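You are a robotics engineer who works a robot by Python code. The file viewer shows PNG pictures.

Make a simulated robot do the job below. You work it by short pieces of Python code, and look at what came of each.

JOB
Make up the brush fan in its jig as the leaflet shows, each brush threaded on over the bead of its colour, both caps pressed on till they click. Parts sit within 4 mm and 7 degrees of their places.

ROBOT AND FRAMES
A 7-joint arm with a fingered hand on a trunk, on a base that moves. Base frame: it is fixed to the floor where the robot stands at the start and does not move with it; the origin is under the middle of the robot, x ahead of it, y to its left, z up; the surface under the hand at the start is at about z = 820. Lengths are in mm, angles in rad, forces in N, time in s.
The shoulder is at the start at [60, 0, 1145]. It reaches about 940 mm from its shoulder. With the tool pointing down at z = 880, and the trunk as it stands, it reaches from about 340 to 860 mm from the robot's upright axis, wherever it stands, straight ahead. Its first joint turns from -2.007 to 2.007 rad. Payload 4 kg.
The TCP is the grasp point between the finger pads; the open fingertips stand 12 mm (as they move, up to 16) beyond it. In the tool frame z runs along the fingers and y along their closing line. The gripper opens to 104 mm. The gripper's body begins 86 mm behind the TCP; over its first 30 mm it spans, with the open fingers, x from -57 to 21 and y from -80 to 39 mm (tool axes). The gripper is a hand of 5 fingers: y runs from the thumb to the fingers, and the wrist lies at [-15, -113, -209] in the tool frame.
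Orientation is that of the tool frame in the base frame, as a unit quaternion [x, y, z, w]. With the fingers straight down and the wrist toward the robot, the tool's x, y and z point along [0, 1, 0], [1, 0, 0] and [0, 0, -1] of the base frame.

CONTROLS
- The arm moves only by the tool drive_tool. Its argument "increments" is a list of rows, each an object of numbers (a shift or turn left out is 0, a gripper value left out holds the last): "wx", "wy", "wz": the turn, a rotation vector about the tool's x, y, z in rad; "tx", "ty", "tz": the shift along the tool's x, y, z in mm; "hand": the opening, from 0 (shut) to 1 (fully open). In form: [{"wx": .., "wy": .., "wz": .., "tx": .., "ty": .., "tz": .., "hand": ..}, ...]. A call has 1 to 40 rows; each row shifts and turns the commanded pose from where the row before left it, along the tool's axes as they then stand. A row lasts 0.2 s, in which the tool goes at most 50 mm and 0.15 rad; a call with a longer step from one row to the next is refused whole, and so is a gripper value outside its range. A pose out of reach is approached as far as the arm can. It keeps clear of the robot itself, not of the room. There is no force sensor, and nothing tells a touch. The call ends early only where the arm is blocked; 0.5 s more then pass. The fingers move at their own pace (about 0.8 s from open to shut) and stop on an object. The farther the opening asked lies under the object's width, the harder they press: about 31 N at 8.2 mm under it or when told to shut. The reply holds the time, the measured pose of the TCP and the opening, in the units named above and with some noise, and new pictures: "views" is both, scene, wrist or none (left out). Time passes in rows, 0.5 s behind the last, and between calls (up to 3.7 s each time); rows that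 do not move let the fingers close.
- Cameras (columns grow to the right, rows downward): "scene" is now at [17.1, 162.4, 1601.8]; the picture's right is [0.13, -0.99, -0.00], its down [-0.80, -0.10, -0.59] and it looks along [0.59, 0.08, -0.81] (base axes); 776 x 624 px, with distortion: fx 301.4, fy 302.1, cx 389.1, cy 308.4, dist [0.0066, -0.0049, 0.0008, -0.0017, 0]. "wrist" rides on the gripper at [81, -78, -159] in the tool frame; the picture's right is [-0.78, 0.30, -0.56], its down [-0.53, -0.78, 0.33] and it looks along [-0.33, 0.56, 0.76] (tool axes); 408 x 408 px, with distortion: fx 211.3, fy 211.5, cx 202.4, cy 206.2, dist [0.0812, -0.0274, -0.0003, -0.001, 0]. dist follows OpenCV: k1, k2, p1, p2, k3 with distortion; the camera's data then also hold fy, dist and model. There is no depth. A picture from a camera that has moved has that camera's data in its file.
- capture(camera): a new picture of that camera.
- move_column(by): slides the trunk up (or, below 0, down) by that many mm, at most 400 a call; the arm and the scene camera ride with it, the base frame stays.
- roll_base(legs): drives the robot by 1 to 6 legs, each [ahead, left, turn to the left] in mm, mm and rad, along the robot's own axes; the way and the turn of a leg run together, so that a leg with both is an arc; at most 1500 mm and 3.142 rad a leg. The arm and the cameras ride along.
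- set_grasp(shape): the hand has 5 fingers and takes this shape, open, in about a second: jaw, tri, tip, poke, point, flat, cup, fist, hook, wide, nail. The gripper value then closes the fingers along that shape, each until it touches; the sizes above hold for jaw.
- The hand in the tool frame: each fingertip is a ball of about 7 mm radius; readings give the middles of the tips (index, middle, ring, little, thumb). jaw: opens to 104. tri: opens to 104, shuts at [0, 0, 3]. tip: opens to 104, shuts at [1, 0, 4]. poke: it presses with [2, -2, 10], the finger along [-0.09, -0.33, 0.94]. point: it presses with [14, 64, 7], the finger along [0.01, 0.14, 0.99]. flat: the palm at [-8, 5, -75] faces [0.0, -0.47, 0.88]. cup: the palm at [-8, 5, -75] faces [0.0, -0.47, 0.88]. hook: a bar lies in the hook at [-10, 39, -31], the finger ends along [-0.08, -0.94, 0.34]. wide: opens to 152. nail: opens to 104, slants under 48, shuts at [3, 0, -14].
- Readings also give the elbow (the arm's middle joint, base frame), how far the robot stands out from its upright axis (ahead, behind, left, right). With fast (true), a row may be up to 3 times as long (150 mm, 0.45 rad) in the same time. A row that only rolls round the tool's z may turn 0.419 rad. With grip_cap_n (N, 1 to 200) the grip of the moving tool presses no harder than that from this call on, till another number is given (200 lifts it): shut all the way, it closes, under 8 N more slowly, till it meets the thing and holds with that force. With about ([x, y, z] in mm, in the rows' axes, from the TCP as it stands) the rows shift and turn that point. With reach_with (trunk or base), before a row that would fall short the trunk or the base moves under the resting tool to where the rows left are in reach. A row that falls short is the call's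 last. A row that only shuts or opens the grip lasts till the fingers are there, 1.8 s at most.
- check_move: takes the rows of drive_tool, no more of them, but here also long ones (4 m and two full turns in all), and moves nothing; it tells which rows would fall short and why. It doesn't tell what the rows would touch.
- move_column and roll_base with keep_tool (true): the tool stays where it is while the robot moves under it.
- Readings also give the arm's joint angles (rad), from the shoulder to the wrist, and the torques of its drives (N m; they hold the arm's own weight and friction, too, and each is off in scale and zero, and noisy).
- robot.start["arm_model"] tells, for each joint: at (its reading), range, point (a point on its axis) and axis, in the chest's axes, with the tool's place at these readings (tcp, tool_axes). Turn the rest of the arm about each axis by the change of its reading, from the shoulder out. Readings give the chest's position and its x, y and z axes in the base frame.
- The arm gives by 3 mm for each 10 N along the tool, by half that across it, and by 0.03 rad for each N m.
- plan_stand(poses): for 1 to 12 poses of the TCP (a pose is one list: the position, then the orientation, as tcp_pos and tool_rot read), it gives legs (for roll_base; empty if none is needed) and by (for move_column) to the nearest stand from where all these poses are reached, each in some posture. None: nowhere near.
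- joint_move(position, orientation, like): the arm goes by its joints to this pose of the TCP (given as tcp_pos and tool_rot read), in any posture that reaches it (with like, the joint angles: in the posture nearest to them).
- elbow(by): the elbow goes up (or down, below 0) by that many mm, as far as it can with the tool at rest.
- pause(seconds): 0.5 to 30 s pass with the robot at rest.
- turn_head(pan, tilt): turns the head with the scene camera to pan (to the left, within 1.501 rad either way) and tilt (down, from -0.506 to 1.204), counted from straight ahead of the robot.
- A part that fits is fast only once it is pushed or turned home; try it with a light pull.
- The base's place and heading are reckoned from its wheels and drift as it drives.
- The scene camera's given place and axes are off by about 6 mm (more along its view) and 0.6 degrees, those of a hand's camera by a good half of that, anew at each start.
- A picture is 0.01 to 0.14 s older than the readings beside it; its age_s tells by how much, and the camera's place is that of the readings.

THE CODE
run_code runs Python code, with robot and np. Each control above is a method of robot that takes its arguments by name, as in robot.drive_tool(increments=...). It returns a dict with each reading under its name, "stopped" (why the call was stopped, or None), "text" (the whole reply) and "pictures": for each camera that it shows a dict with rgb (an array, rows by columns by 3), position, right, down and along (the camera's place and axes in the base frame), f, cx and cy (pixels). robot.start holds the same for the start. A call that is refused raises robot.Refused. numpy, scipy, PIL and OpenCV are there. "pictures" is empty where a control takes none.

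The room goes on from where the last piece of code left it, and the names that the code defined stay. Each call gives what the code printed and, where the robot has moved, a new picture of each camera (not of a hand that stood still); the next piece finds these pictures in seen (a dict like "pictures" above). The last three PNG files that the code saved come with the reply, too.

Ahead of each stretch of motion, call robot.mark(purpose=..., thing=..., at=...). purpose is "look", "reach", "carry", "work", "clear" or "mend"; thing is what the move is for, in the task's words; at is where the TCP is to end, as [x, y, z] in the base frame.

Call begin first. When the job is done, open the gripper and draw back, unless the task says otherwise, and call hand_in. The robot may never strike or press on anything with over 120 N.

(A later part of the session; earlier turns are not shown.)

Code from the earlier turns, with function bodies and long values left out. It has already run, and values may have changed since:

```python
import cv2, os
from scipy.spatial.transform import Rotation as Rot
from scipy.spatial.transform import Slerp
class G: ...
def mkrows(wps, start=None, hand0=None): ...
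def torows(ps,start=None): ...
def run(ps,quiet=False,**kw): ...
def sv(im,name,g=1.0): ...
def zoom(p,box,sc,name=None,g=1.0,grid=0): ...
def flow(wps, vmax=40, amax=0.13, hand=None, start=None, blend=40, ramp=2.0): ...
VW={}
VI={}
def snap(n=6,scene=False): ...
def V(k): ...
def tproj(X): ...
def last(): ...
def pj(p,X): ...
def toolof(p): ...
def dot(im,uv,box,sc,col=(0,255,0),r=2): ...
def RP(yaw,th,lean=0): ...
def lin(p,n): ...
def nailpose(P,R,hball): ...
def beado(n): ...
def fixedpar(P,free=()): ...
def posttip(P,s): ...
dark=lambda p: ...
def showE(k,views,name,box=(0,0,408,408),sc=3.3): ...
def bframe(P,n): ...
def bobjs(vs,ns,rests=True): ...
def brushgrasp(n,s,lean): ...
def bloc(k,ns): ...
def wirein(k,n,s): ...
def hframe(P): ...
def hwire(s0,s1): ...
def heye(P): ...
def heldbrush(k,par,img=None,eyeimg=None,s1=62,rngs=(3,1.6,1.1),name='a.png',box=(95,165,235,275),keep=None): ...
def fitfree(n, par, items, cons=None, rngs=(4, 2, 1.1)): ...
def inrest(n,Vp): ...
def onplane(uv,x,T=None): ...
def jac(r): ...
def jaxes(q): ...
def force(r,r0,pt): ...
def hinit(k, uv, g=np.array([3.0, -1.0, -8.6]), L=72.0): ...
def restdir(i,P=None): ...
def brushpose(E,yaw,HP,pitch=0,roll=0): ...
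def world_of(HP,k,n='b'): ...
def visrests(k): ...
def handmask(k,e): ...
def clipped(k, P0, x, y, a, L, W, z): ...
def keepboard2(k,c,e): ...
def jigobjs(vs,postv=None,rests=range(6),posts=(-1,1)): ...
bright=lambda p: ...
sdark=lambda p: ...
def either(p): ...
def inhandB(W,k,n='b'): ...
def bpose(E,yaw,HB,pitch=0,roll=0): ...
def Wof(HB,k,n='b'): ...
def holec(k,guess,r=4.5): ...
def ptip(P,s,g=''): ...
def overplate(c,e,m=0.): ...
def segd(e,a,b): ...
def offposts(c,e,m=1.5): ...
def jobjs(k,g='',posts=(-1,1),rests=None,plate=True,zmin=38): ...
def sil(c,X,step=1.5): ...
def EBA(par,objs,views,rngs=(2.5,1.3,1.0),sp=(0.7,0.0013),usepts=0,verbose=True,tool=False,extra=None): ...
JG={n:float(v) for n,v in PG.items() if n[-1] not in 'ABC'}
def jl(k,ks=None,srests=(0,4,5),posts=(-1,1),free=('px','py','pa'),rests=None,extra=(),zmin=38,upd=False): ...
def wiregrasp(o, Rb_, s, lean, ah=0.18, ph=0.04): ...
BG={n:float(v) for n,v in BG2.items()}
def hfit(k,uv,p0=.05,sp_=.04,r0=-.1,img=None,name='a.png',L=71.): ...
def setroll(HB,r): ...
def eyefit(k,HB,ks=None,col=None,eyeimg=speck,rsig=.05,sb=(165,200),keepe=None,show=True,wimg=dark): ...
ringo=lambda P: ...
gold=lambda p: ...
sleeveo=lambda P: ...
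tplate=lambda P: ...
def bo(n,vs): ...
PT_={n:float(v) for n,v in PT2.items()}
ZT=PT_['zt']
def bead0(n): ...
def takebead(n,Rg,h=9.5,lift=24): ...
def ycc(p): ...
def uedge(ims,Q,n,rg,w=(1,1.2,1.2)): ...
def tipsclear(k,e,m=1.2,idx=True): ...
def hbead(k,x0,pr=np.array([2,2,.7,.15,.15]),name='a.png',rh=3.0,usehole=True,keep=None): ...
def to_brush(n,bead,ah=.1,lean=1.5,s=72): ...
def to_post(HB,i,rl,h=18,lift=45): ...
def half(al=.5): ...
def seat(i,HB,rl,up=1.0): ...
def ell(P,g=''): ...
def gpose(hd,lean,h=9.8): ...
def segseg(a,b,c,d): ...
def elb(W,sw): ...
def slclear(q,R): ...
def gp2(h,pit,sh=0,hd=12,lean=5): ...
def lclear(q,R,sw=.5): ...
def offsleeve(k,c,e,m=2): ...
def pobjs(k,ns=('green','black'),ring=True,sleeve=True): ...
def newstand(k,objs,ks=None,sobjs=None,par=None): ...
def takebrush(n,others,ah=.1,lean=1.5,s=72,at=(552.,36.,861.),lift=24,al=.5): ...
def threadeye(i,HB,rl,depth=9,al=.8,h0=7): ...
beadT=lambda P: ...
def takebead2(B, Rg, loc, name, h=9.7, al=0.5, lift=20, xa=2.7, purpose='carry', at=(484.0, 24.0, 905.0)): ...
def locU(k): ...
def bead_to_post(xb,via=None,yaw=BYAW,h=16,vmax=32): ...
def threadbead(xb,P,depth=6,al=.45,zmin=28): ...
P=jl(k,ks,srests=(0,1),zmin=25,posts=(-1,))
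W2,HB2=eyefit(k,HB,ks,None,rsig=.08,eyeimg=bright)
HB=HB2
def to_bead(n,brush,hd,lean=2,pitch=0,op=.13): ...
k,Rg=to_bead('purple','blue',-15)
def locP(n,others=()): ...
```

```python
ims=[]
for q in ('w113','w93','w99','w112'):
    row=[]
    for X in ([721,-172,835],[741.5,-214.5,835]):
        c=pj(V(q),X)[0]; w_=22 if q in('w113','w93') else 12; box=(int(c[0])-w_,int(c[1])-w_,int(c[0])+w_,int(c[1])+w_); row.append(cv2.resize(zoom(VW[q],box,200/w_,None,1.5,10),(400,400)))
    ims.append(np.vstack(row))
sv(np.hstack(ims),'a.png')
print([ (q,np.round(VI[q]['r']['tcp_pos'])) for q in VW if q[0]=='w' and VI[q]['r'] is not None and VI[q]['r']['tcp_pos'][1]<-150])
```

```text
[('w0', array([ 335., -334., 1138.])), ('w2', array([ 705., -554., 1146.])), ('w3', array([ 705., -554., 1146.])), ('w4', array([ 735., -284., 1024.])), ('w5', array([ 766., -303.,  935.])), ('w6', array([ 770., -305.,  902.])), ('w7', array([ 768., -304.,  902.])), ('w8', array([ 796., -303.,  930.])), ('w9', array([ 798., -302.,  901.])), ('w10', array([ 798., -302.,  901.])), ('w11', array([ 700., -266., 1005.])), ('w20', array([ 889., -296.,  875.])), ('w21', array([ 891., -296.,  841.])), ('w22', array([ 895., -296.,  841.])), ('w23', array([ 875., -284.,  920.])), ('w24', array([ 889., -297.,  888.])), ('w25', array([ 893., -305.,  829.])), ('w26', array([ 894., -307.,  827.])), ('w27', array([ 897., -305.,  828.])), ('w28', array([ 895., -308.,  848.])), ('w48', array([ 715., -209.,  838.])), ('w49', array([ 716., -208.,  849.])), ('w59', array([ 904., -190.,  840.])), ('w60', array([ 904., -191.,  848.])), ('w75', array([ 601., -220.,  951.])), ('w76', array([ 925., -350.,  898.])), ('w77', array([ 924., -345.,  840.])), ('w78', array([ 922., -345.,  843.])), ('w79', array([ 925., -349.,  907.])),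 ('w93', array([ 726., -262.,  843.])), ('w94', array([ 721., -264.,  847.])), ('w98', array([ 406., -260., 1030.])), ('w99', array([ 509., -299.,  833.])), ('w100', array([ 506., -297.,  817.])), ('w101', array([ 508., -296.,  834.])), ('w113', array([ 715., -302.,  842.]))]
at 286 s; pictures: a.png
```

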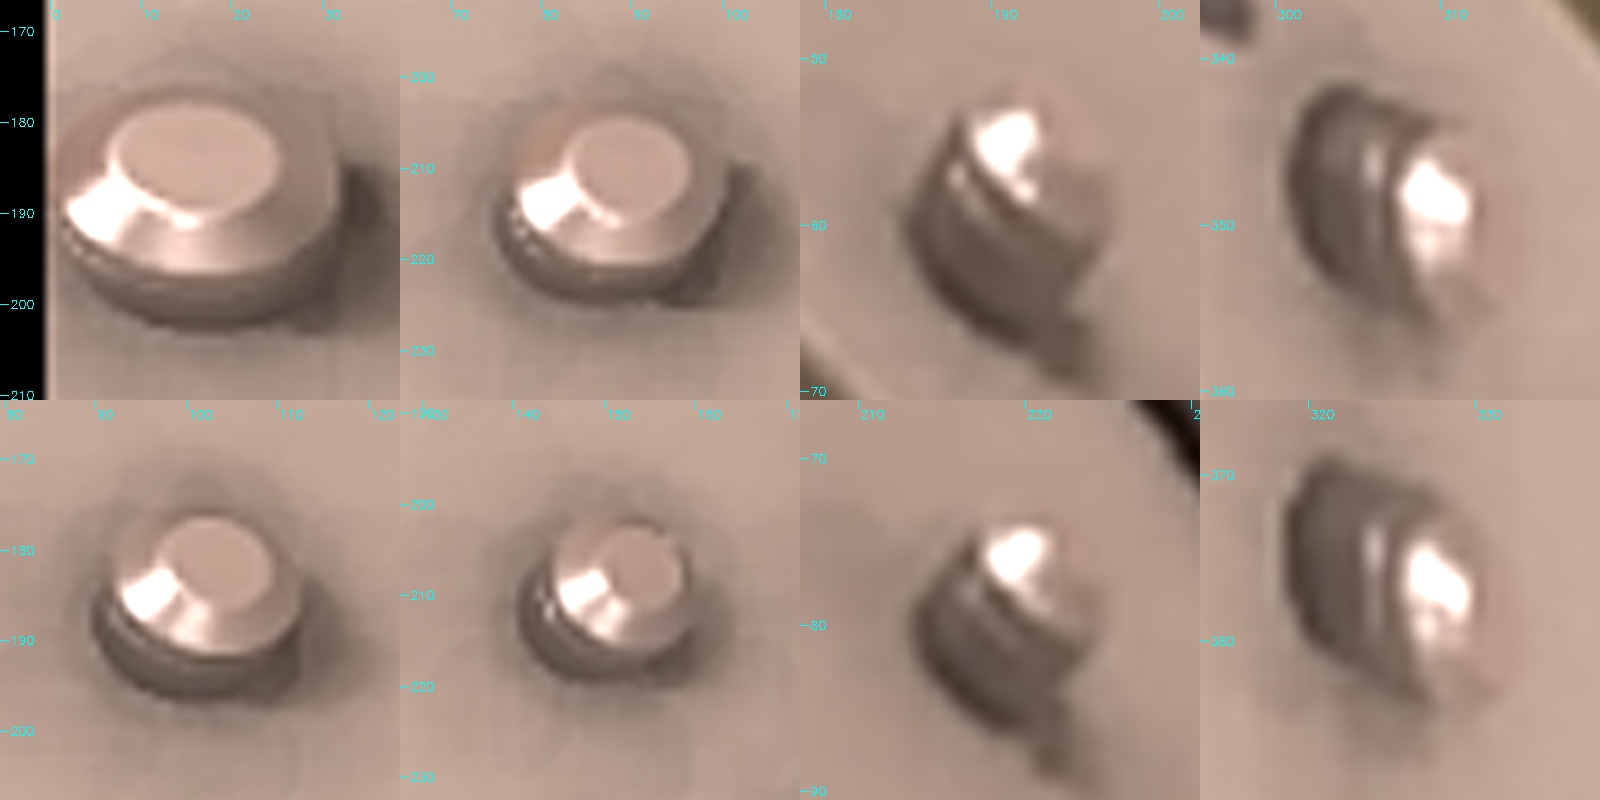

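```python
vs=['w48','w59','w76','w77','w79','w93','w98','w99','w100','w113']
par=fixedpar(PT_)
for n,s in dict(sx=1.5,sy=1.5,sH=1.5,sR=.3,blackx=1,blacky=1,gx=1,gy=1,gR=.3,gz=.4,tx=.7,ty=.7,ta=.01,tL=.4,tW=.4,tt=.5,purplex=1,purpley=1,greenx=1.5,greeny=1.5).items(): par[n]=(PT_[n],s)
def nobar(k,c,e): # black bead: leave out the edge toward the bar
    b=pj(c,bead0('black'))[0]; d=pj(c,bead0('black')+[5,0,3])[0]-b; return (e-b)@d/np.linalg.norm(d)>-.25*np.linalg.norm(e-b,axis=1)
objs=[(tplate,dark,['w48','w59','w93','w98','w99','w100','w113'],None),(sleeveo,bright,['w76','w77','w79','w93','w98','w99','w100','w113'],None),
 (ringo,gold,['w59','w76','w77','w79','w93','w98','w113'],None,'r',.35),(beado('black'),dark,['w76','w77','w79','w93','w113'],nobar),bo('purple',['w98','w99','w100','w113']),(beado('green'),lambda p:lin(p,'green'),['w76'],offsleeve)]
P=EBA(par,objs,vs,rngs=(3,1.6,1.1),sp=(.9,.0015)); print({a:round(b,2) for a,b in G.sd.items()})
PT2=P; ims=[]
for q in ('w93','w113','w77','w98'):
    im=zoom(VW[q],(0,0,300,300),2.7,None,1.5)
    for i,j,e,n,w in G.EE:
        if vs[j]==q: dot(im,e,(0,0),2.7,(0,255,0),1)
    ims.append(im)
sv(np.vstack([np.hstack(ims[:2]),np.hstack(ims[2:])]),'a.png')
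```

```text
{'tx': 818.069, 'ty': -198.674, 'ta': 1.356, 'tL': 77.71, 'tW': 27.758, 'tt': 3.375, 'purplex': 714.224, 'purpley': -299.175, 'greenx': 918.961, 'greeny': -341.195, 'blackx': 903.298, 'blacky': -268.326, 'gx': 891.393, 'gy': -229.627, 'gR': 11.46, 'gz': 0.855, 'sx': 886.592, 'sy': -329.082, 'sR': 5.476, 'sH': 63.218} rms 0.7156518457887847
w48 dv [-0.02 -0.54 -0.25 -0.23 -0.01  0.12] [ 713.52 -210.18  837.82]
w59 dv [ 1.49  0.55 -0.11  0.2   0.06 -0.09] [ 902.29 -191.41  839.61]
w76 dv [ 0.96  1.5  -1.47  0.5  -0.41  0.2 ] [ 923.85 -351.72  894.92]
w77 dv [ 0.27  0.58 -2.19  1.05  0.05  0.6 ] [ 922.81 -346.77  838.75]
w79 dv [ 1.03  0.52 -2.7   0.99 -0.48 -0.16] [ 923.5  -350.17  904.1 ]
w93 dv [-0.07 -1.14  0.2  -0.61 -1.03 -0.14] [ 725.39 -262.78  843.67]
w98 dv [ 0.4  -0.46  0.26 -0.11 -0.24 -0.78] [ 405.72 -258.96 1030.43]
w99 dv [ 0.77  0.23  1.17 -0.24  0.35 -1.16] [ 507.93 -298.48  833.97]
w100 dv [-0.83 -0.13  1.55 -0.68  0.81 -0.54] [ 505.45 -297.85  816.89]
w113 dv [ 0.42 -2.08  0.19  0.44 -0.86 -1.18] [ 714.89 -302.53  842.04]
{'tx': np.float64(0.23), 'ty': np.float64(0.21), 'ta': np.float64(0.0), 'tL': np.float64(0.14), 'tW': np.float64(0.09), 'tt': np.float64(0.1), 'purplex': np.float64(0.23), 'purpley': np.float64(0.23), 'greenx': np.float64(0.31), 'greeny': np.float64(0.28), 'blackx': np.float64(0.27), 'blacky': np.float64(0.22), 'gx': np.float64(0.29), 'gy': np.float64(0.22), 'gR': np.float64(0.03), 'gz': np.float64(0.19), 'sx': np.float64(0.27), 'sy': np.float64(0.25), 'sR': np.float64(0.03), 'sH': np.float64(0.22)}
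at 286 s; pictures: a.png
```

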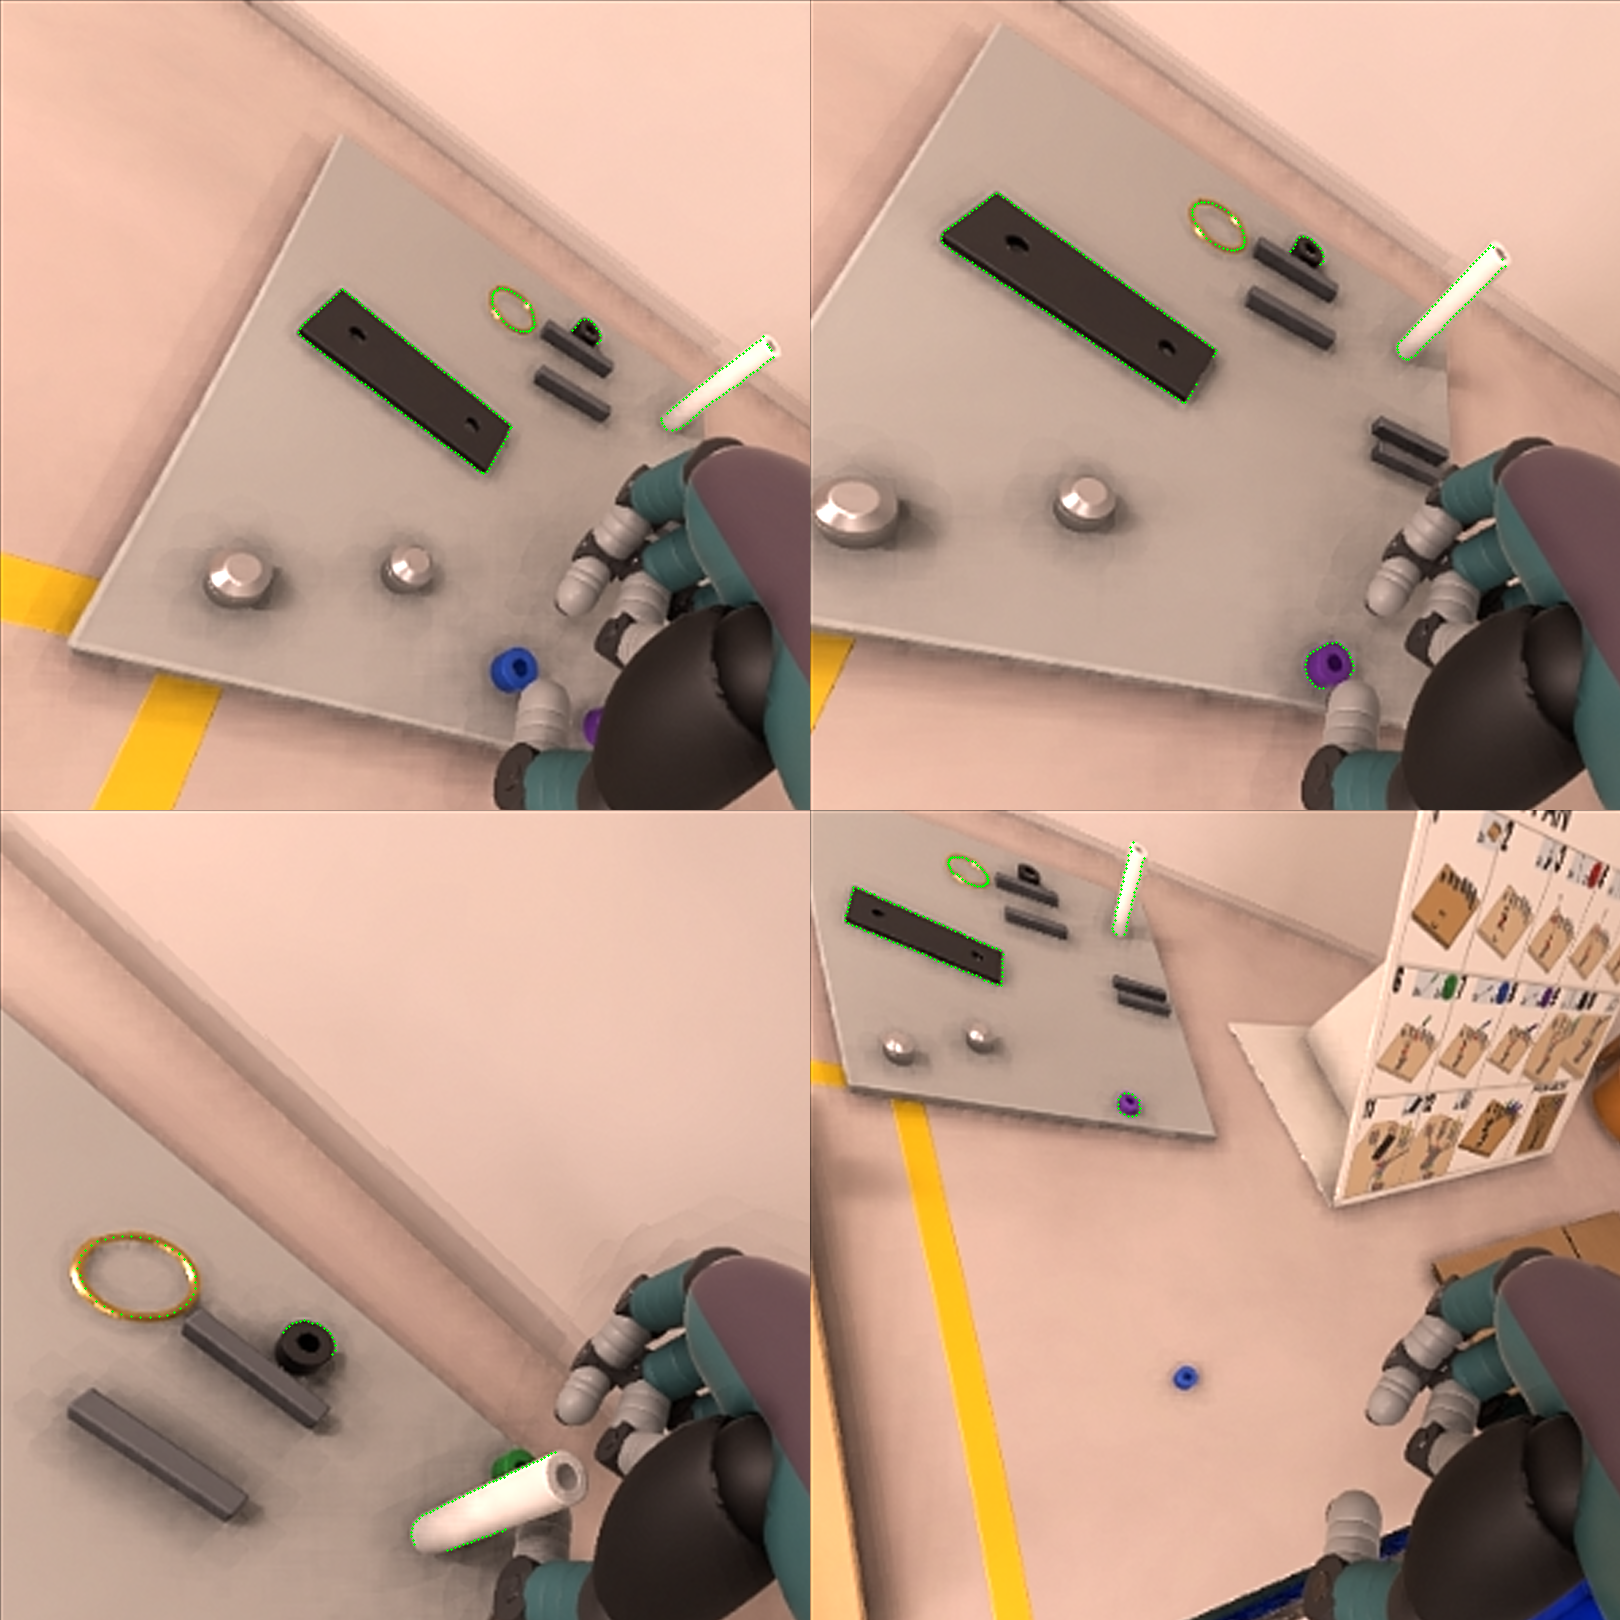

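```python
PT_.update({n:PT2[n] for n in ['tx','ty','ta','tL','tW','tt','purplex','purpley','blackx','blacky','gx','gy','gR','gz']}); PT_.update(sx=886.75,sy=-329.4,sR=5.7,sH=63.3)
loc=locP('purple',[lambda k:(ringo,gold,[k],None,'r',.35)])
B=loc('w113'); k=takebead2(B,Rg,loc,'purple',h=9.8,xa=3.0,al=.45)
if k: xb=hbead(k,[3.6,-2.,-7.5,0,.03])
```

```text
{'purplex': 714.326, 'purpley': -299.278} rms 0.32615553710928663
w113 dv [ 0.49 -2.18  0.18  0.42 -0.69 -1.15] [ 714.94 -302.63  842.03]
t 287.0 stop None tcp [716.2, -302.1, 824.5] gap 25.1 q [0.672, 1.4, -0.297, 0.724, 1.068, 0.599, -1.152] tq [0.25, -37.7, -0.56, -5.62, 0.46, -0.4, -0.05]
   meas-cmd [ 1.88  0.28 -0.51] rot [ 4.17 -2.73  3.7 ] mrad; chest [73.0, 161.7, 1144.2]
(array([ 0.91, -0.11, -0.61]), 1.2180514959178619)
view w114
{'purplex': 714.384, 'purpley': -299.318} rms 0.3386427986638542
w114 dv [-0.32 -0.51  0.51  0.36 -1.2  -0.54] [ 715.5  -302.34  824.74]
bead in tool [ 2.66 -1.55 -8.29]
t 288.7 stop None tcp [715.0, -303.2, 825.3] gap 7.6 q [0.672, 1.398, -0.297, 0.726, 1.068, 0.6, -1.154] tq [-0.01, -35.85, -0.72, -5.71, 0.36, -0.27, 0.03]
   meas-cmd [ 0.68 -0.82  0.29] rot [ 4.17 -2.73  3.7 ] mrad; chest [72.8, 161.8, 1144.2]
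[[2.3, 10.3, -12.8], [-8.6, -2.4, -54.1], [-25.2, -6.9, -61.2], [-36.3, -8.0, -67.1], [3.9, -14.2, -15.4]]
t 289.9 stop None tcp [715.2, -301.9, 845.0] gap 7.2 q [0.665, 1.354, -0.302, 0.756, 1.058, 0.613, -1.14] tq [-0.57, -37.46, -0.72, -5.78, 0.38, -0.36, 0.04]
   meas-cmd [ 0.88  0.48 -0.01] rot [ 4.17 -2.73  3.7 ] mrad; chest [72.9, 161.8, 1144.2]
[[2.3, 10.3, -12.8], [3.9, -14.2, -15.4]]
view w115
w115 bead in hand [ 3.62 -1.98 -7.76] pitch,lean deg [-0.81  3.69] sd [0.36 0.42 0.7  1.7  3.08]
at 290 s; pictures: scene, wrist, b.png, a.png
```

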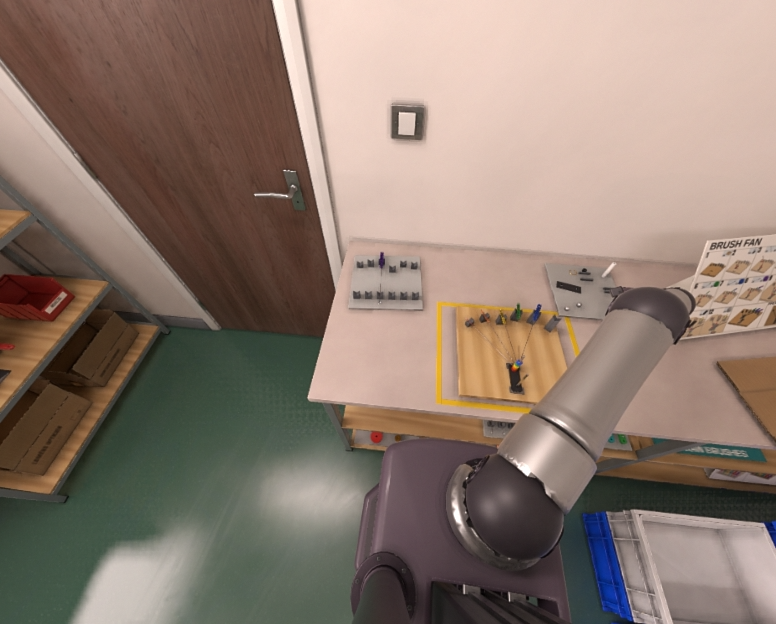

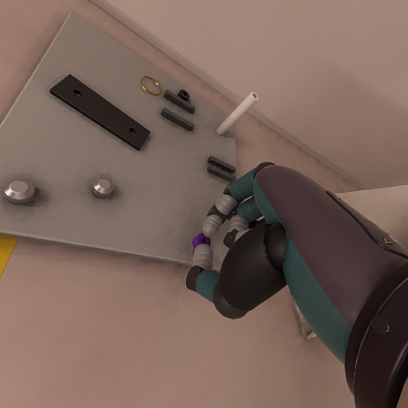

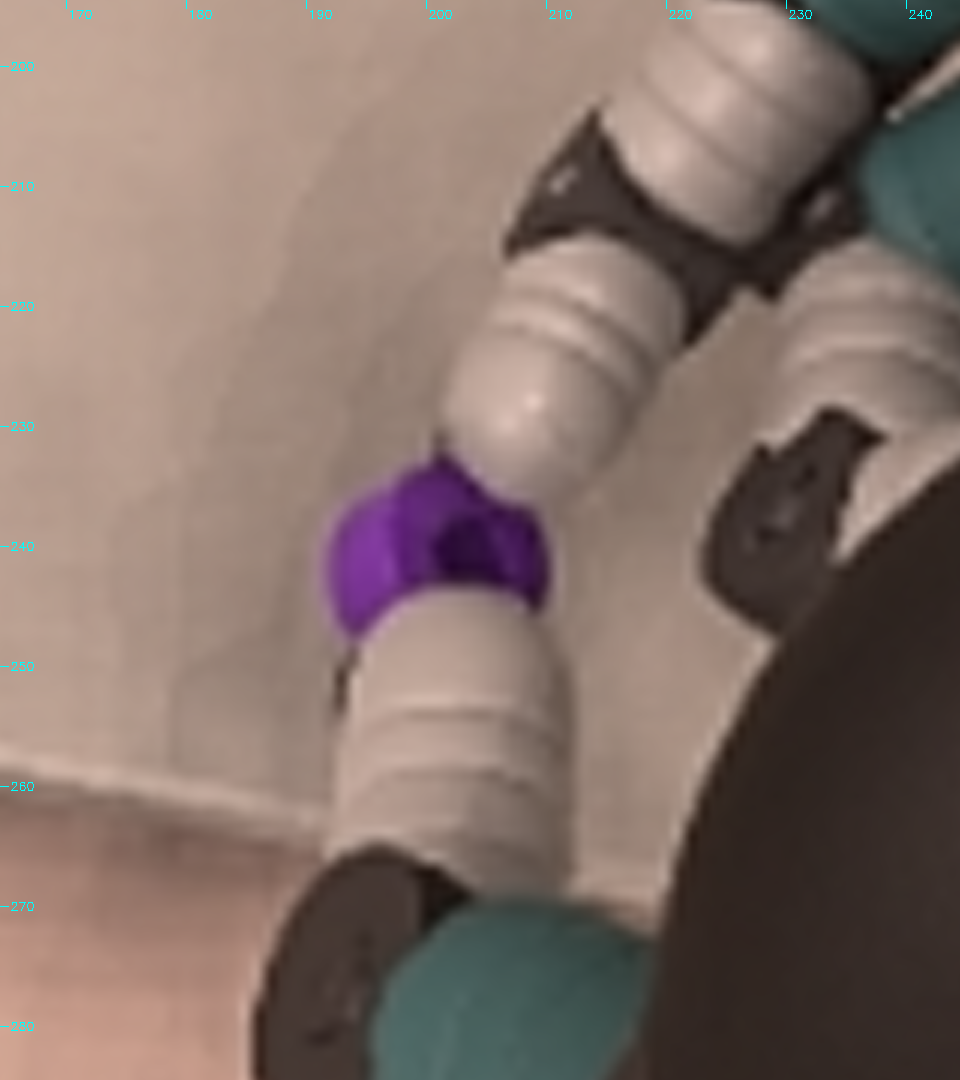

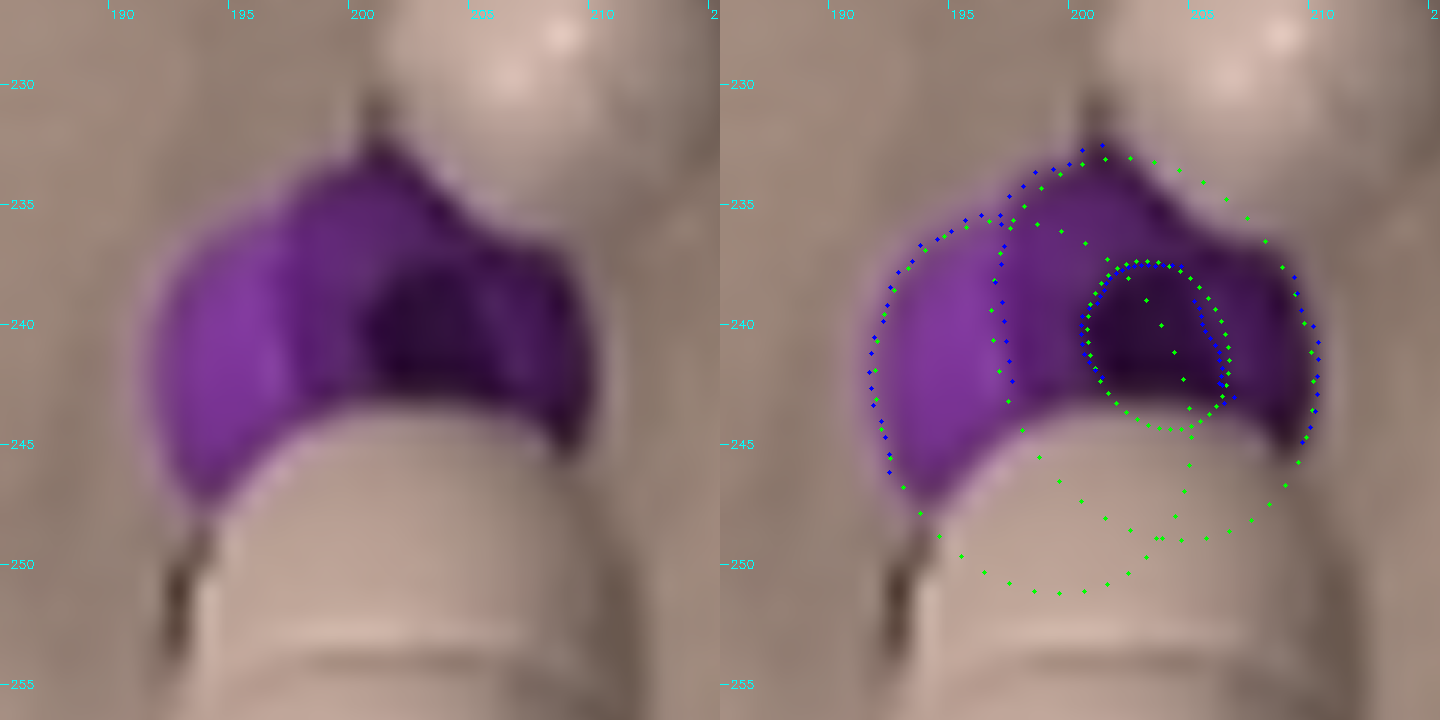

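```python
xb[3]*=.7; xb[4]*=.8
xb2,P=bead_to_post(xb)
```

```text
t 294.8 stop None tcp [485.3, 22.3, 926.1] gap 7.0 q [0.724, 0.609, 0.007, 2.002, 1.012, 0.855, -2.393] tq [0.39, -20.19, 0.41, -3.33, 0.37, 0.77, 0.04]
   meas-cmd [ 0.48 -1.14  0.11] rot [ 2.26 -0.34 -4.43] mrad; chest [72.2, 163.6, 1143.0]
view w116
[[2.3, 10.3, -12.8], [3.9, -14.2, -15.4]]
w116 bead in hand [ 3.85 -2.51 -7.67] pitch,lean deg [-2.01 -1.66] sd [0.33 0.39 0.65 1.7  3.37]
tcp [485.29  23.42 924.86] -cmd [ 0.47 -0.03 -1.13] dv [ 0.13 -2.06 -0.1   0.7  -0.54 -0.64] {'px': np.float64(0.236), 'py': np.float64(-0.217), 'pa': np.float64(0.001)} rms 0.49 far post [480.82  23.7  917.67]
bead [480.54  23.62 932.44]
at 295 s; pictures: scene, wrist, a.png, b.png
```

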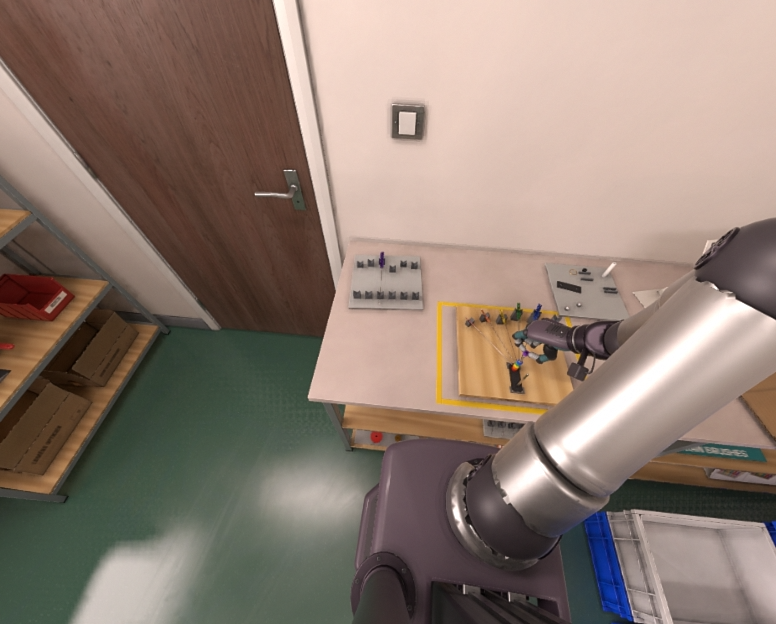

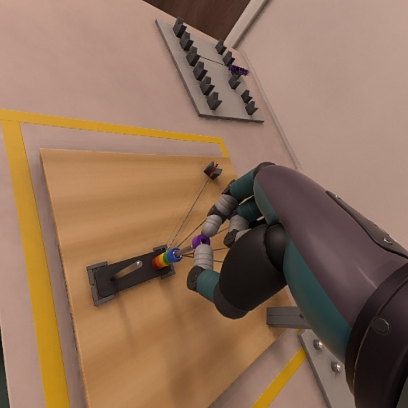

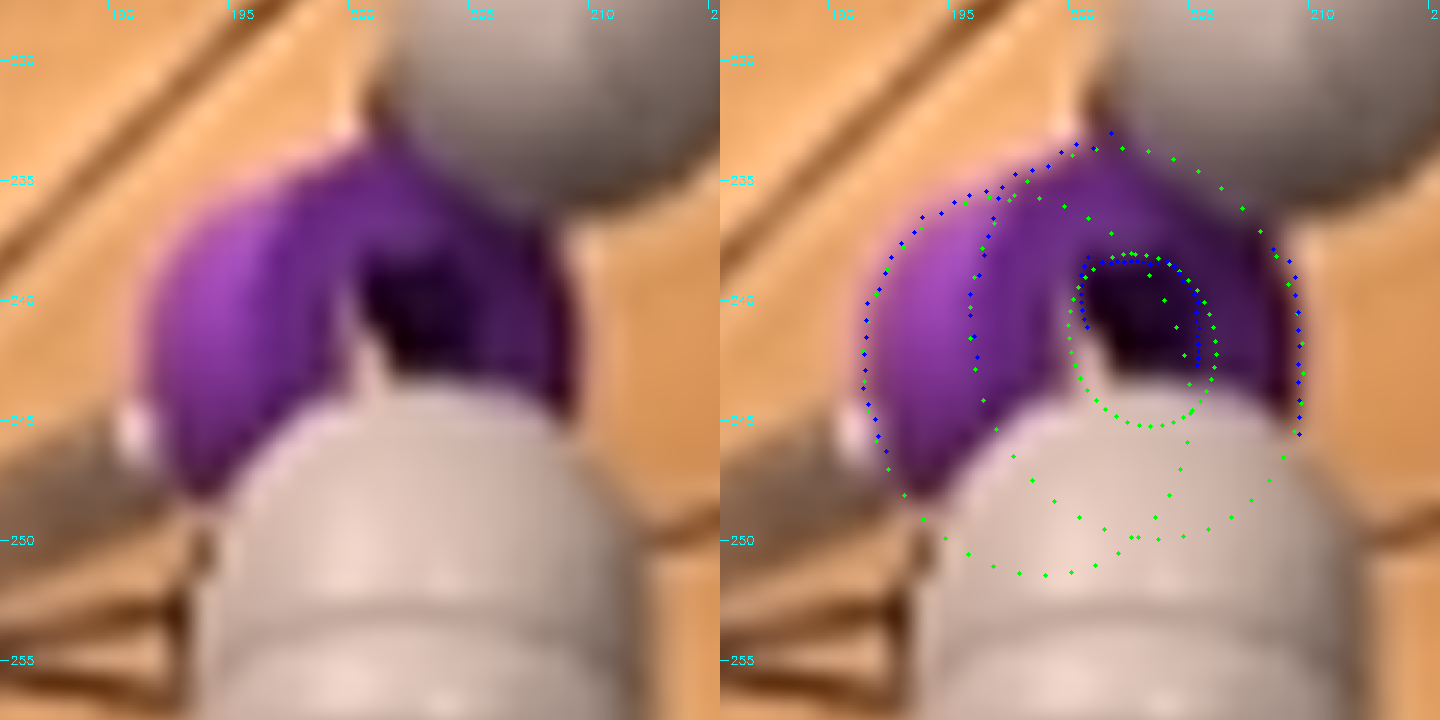

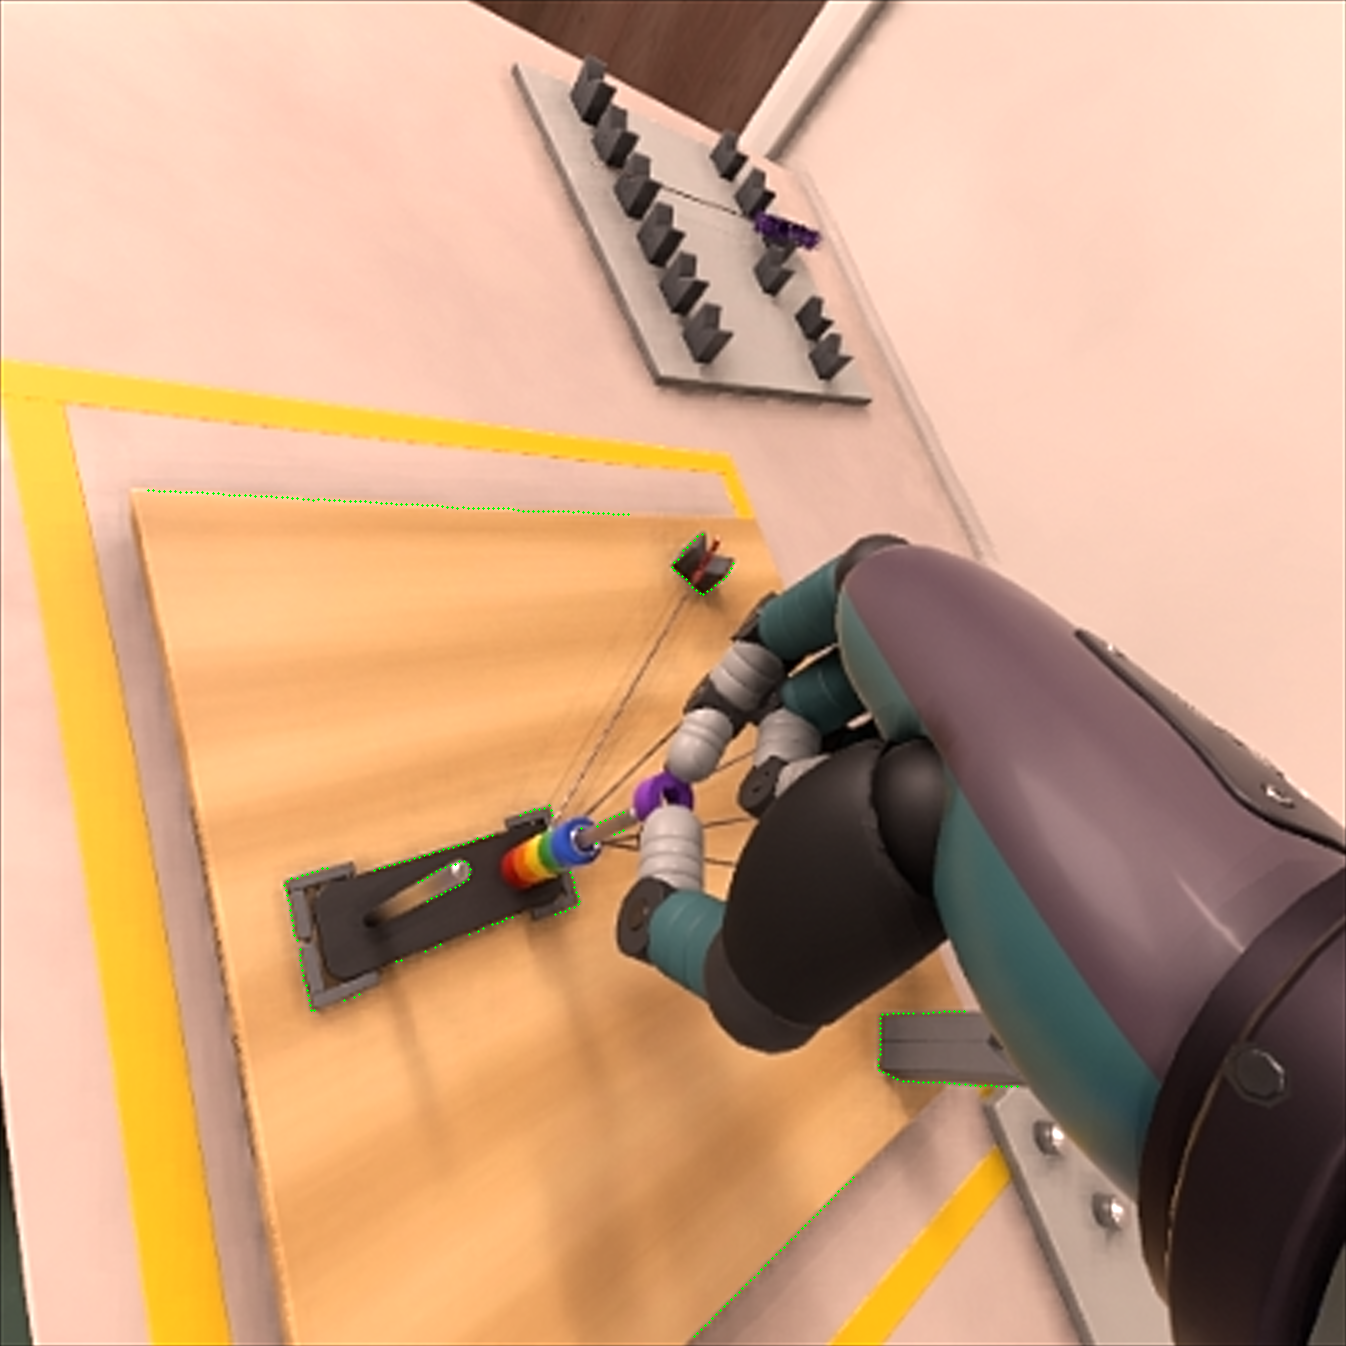

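```python
xb=(xb+xb2)/2; JG.update({n:P[n] for n in ('px','py','pa')}); PFn=posttip(JG,1)
half(.5); r0=G.last; Ra=G.cR; qa=PFn+[0,0,8]-Ra@xb[:3]
run(mkrows([(qa,Ra,None,4),(qa-[0,0,14],Ra,None,2.8)])); print(force(G.last,r0,(4,-2,-6)))
snap(n=4); k=last(); zoom(VW[k],(75,200,235,320),8,'a.png',1.5,10); c=tproj(xb[:3])[0]; VI[k]['mask']=[(c,c,12)]; P=jl(k,posts=(-1,),zmin=28)
```

```text
t 296.5 stop None tcp [487.0, 22.9, 905.3] gap 7.1 q [0.737, 0.668, 0.024, 1.993, 1.042, 0.82, -2.443] tq [0.37, -21.13, 0.91, -2.94, 0.54, 0.63, -0.04]
   meas-cmd [ 1.69 -0.48  1.26] rot [ 1.17  0.86 -1.19] mrad; chest [72.2, 163.5, 1143.0]
(array([-1.32, -0.27,  1.02]), 6.348166659571175)
view w117
tcp [486.2   23.22 904.07] -cmd [ 0.88 -0.16  0.03] dv [-1.11 -0.83 -0.38  1.49  0.57  0.02] {'px': np.float64(0.04), 'py': np.float64(0.533), 'pa': np.float64(-0.004)} rms 0.52 far post [480.86  24.15 917.67]
at 296 s; pictures: scene, wrist, a.png
```

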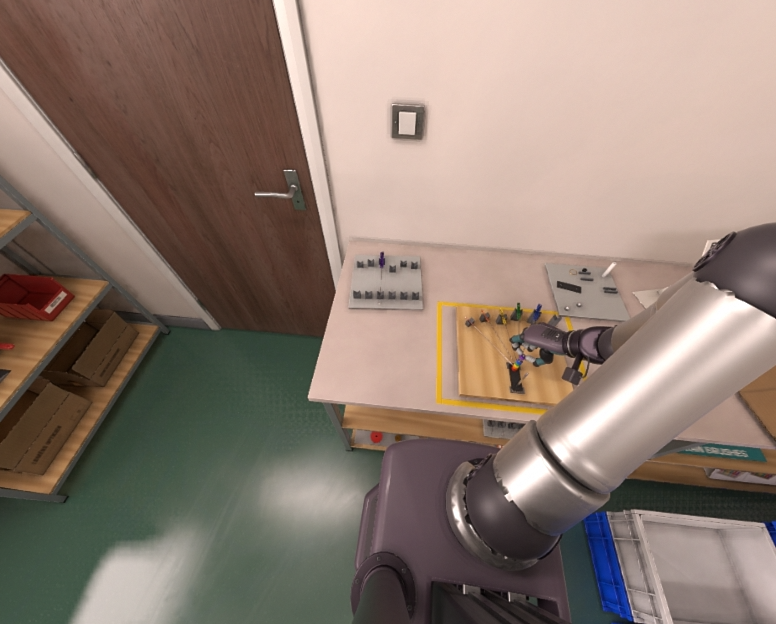

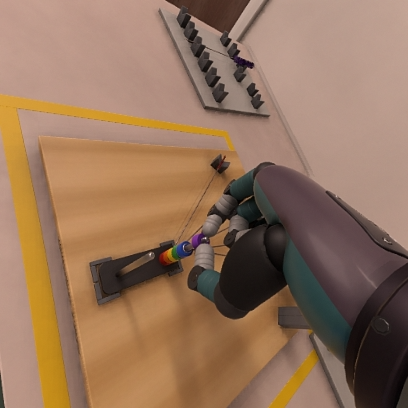

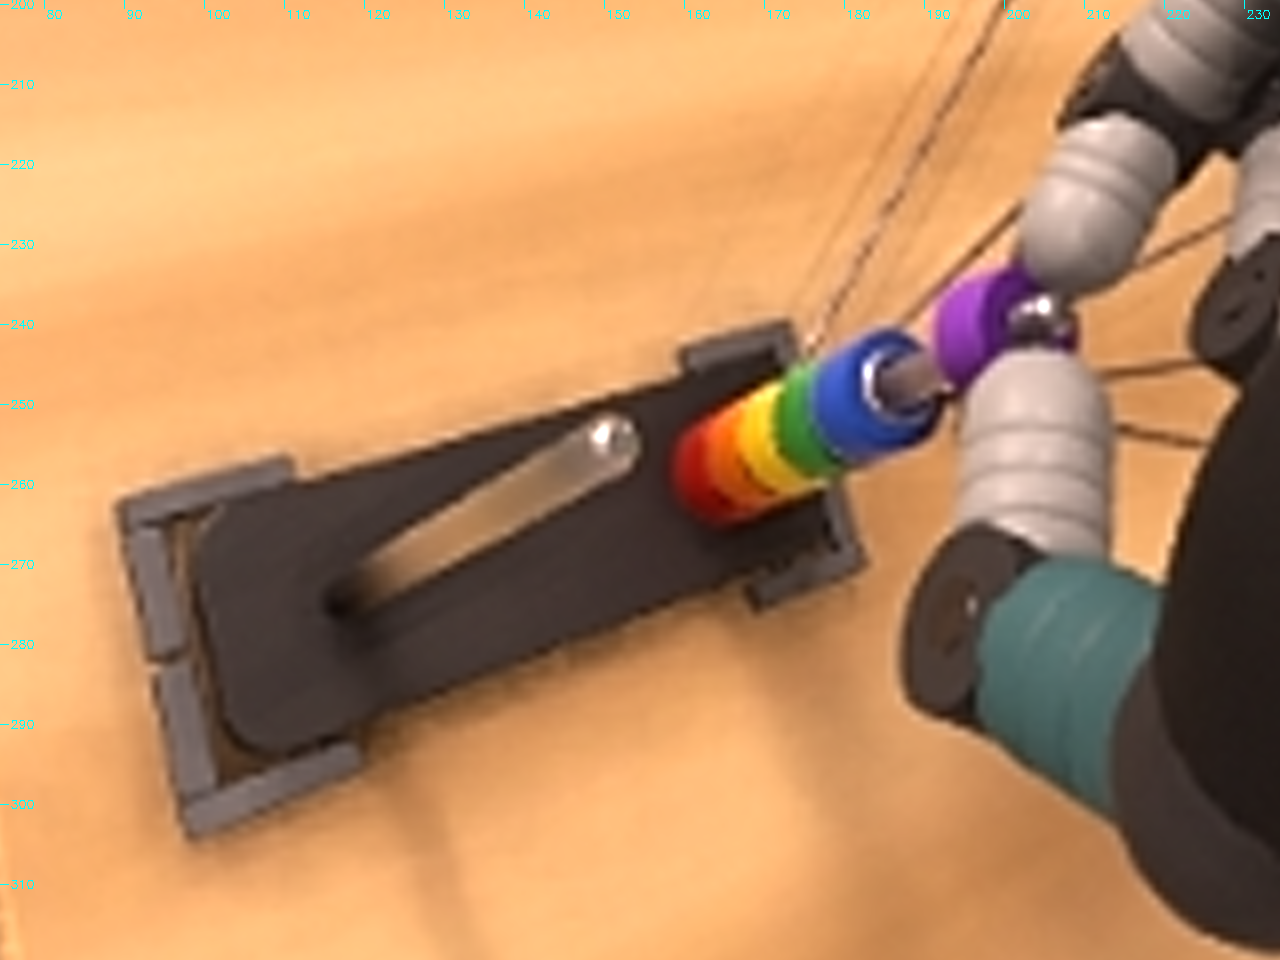

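```python
JG.update({n:P[n] for n in ('px','py','pa')}); half(.8); k=to_brush('purple','purple',ah=.15,lean=1.5,s=82); bloc(k,['purple'])
o,Rb_=bframe(BG,'purple'); p,R=toolof(V(k)); print(p-G.cp,'wire in tool',R.T@(o+Rb_[:,0]*82-p))
showE(k,[k],'a.png',box=(20,100,260,360),sc=5); zoom(VW['s'+k[1:]],(455,290,575,400),9,'b.png',1.2,10)
```

```text
[734.47 436.3  836.21] every row is in reach
fingertips at the last pose, as now bent (base frame): [[731.0, 446.0, 848.0], [743.0, 431.0, 889.0], [760.0, 428.0, 896.0], [77
t 302.5 stop None tcp [733.5, 435.0, 848.2] gap 13.2 q [-0.188, 1.299, 0.122, 0.827, 0.661, 0.965, -1.686] tq [-0.13, -34.81, 1.26, -5.92, 0.69, 0.23, 0.06]
   meas-cmd [-0.97 -1.3  -2.01] rot [-3.69 -0.39  2.62] mrad; chest [73.6, 165.2, 1144.8]
view w118
[[3.3, 13.6, -13.5], [3.2, -13.9, -15.6]]
[-0.11  1.29 -1.78] wire in tool [ 2.09 -2.56  2.49]
at 303 s; pictures: scene, wrist, a.png, b.png
```

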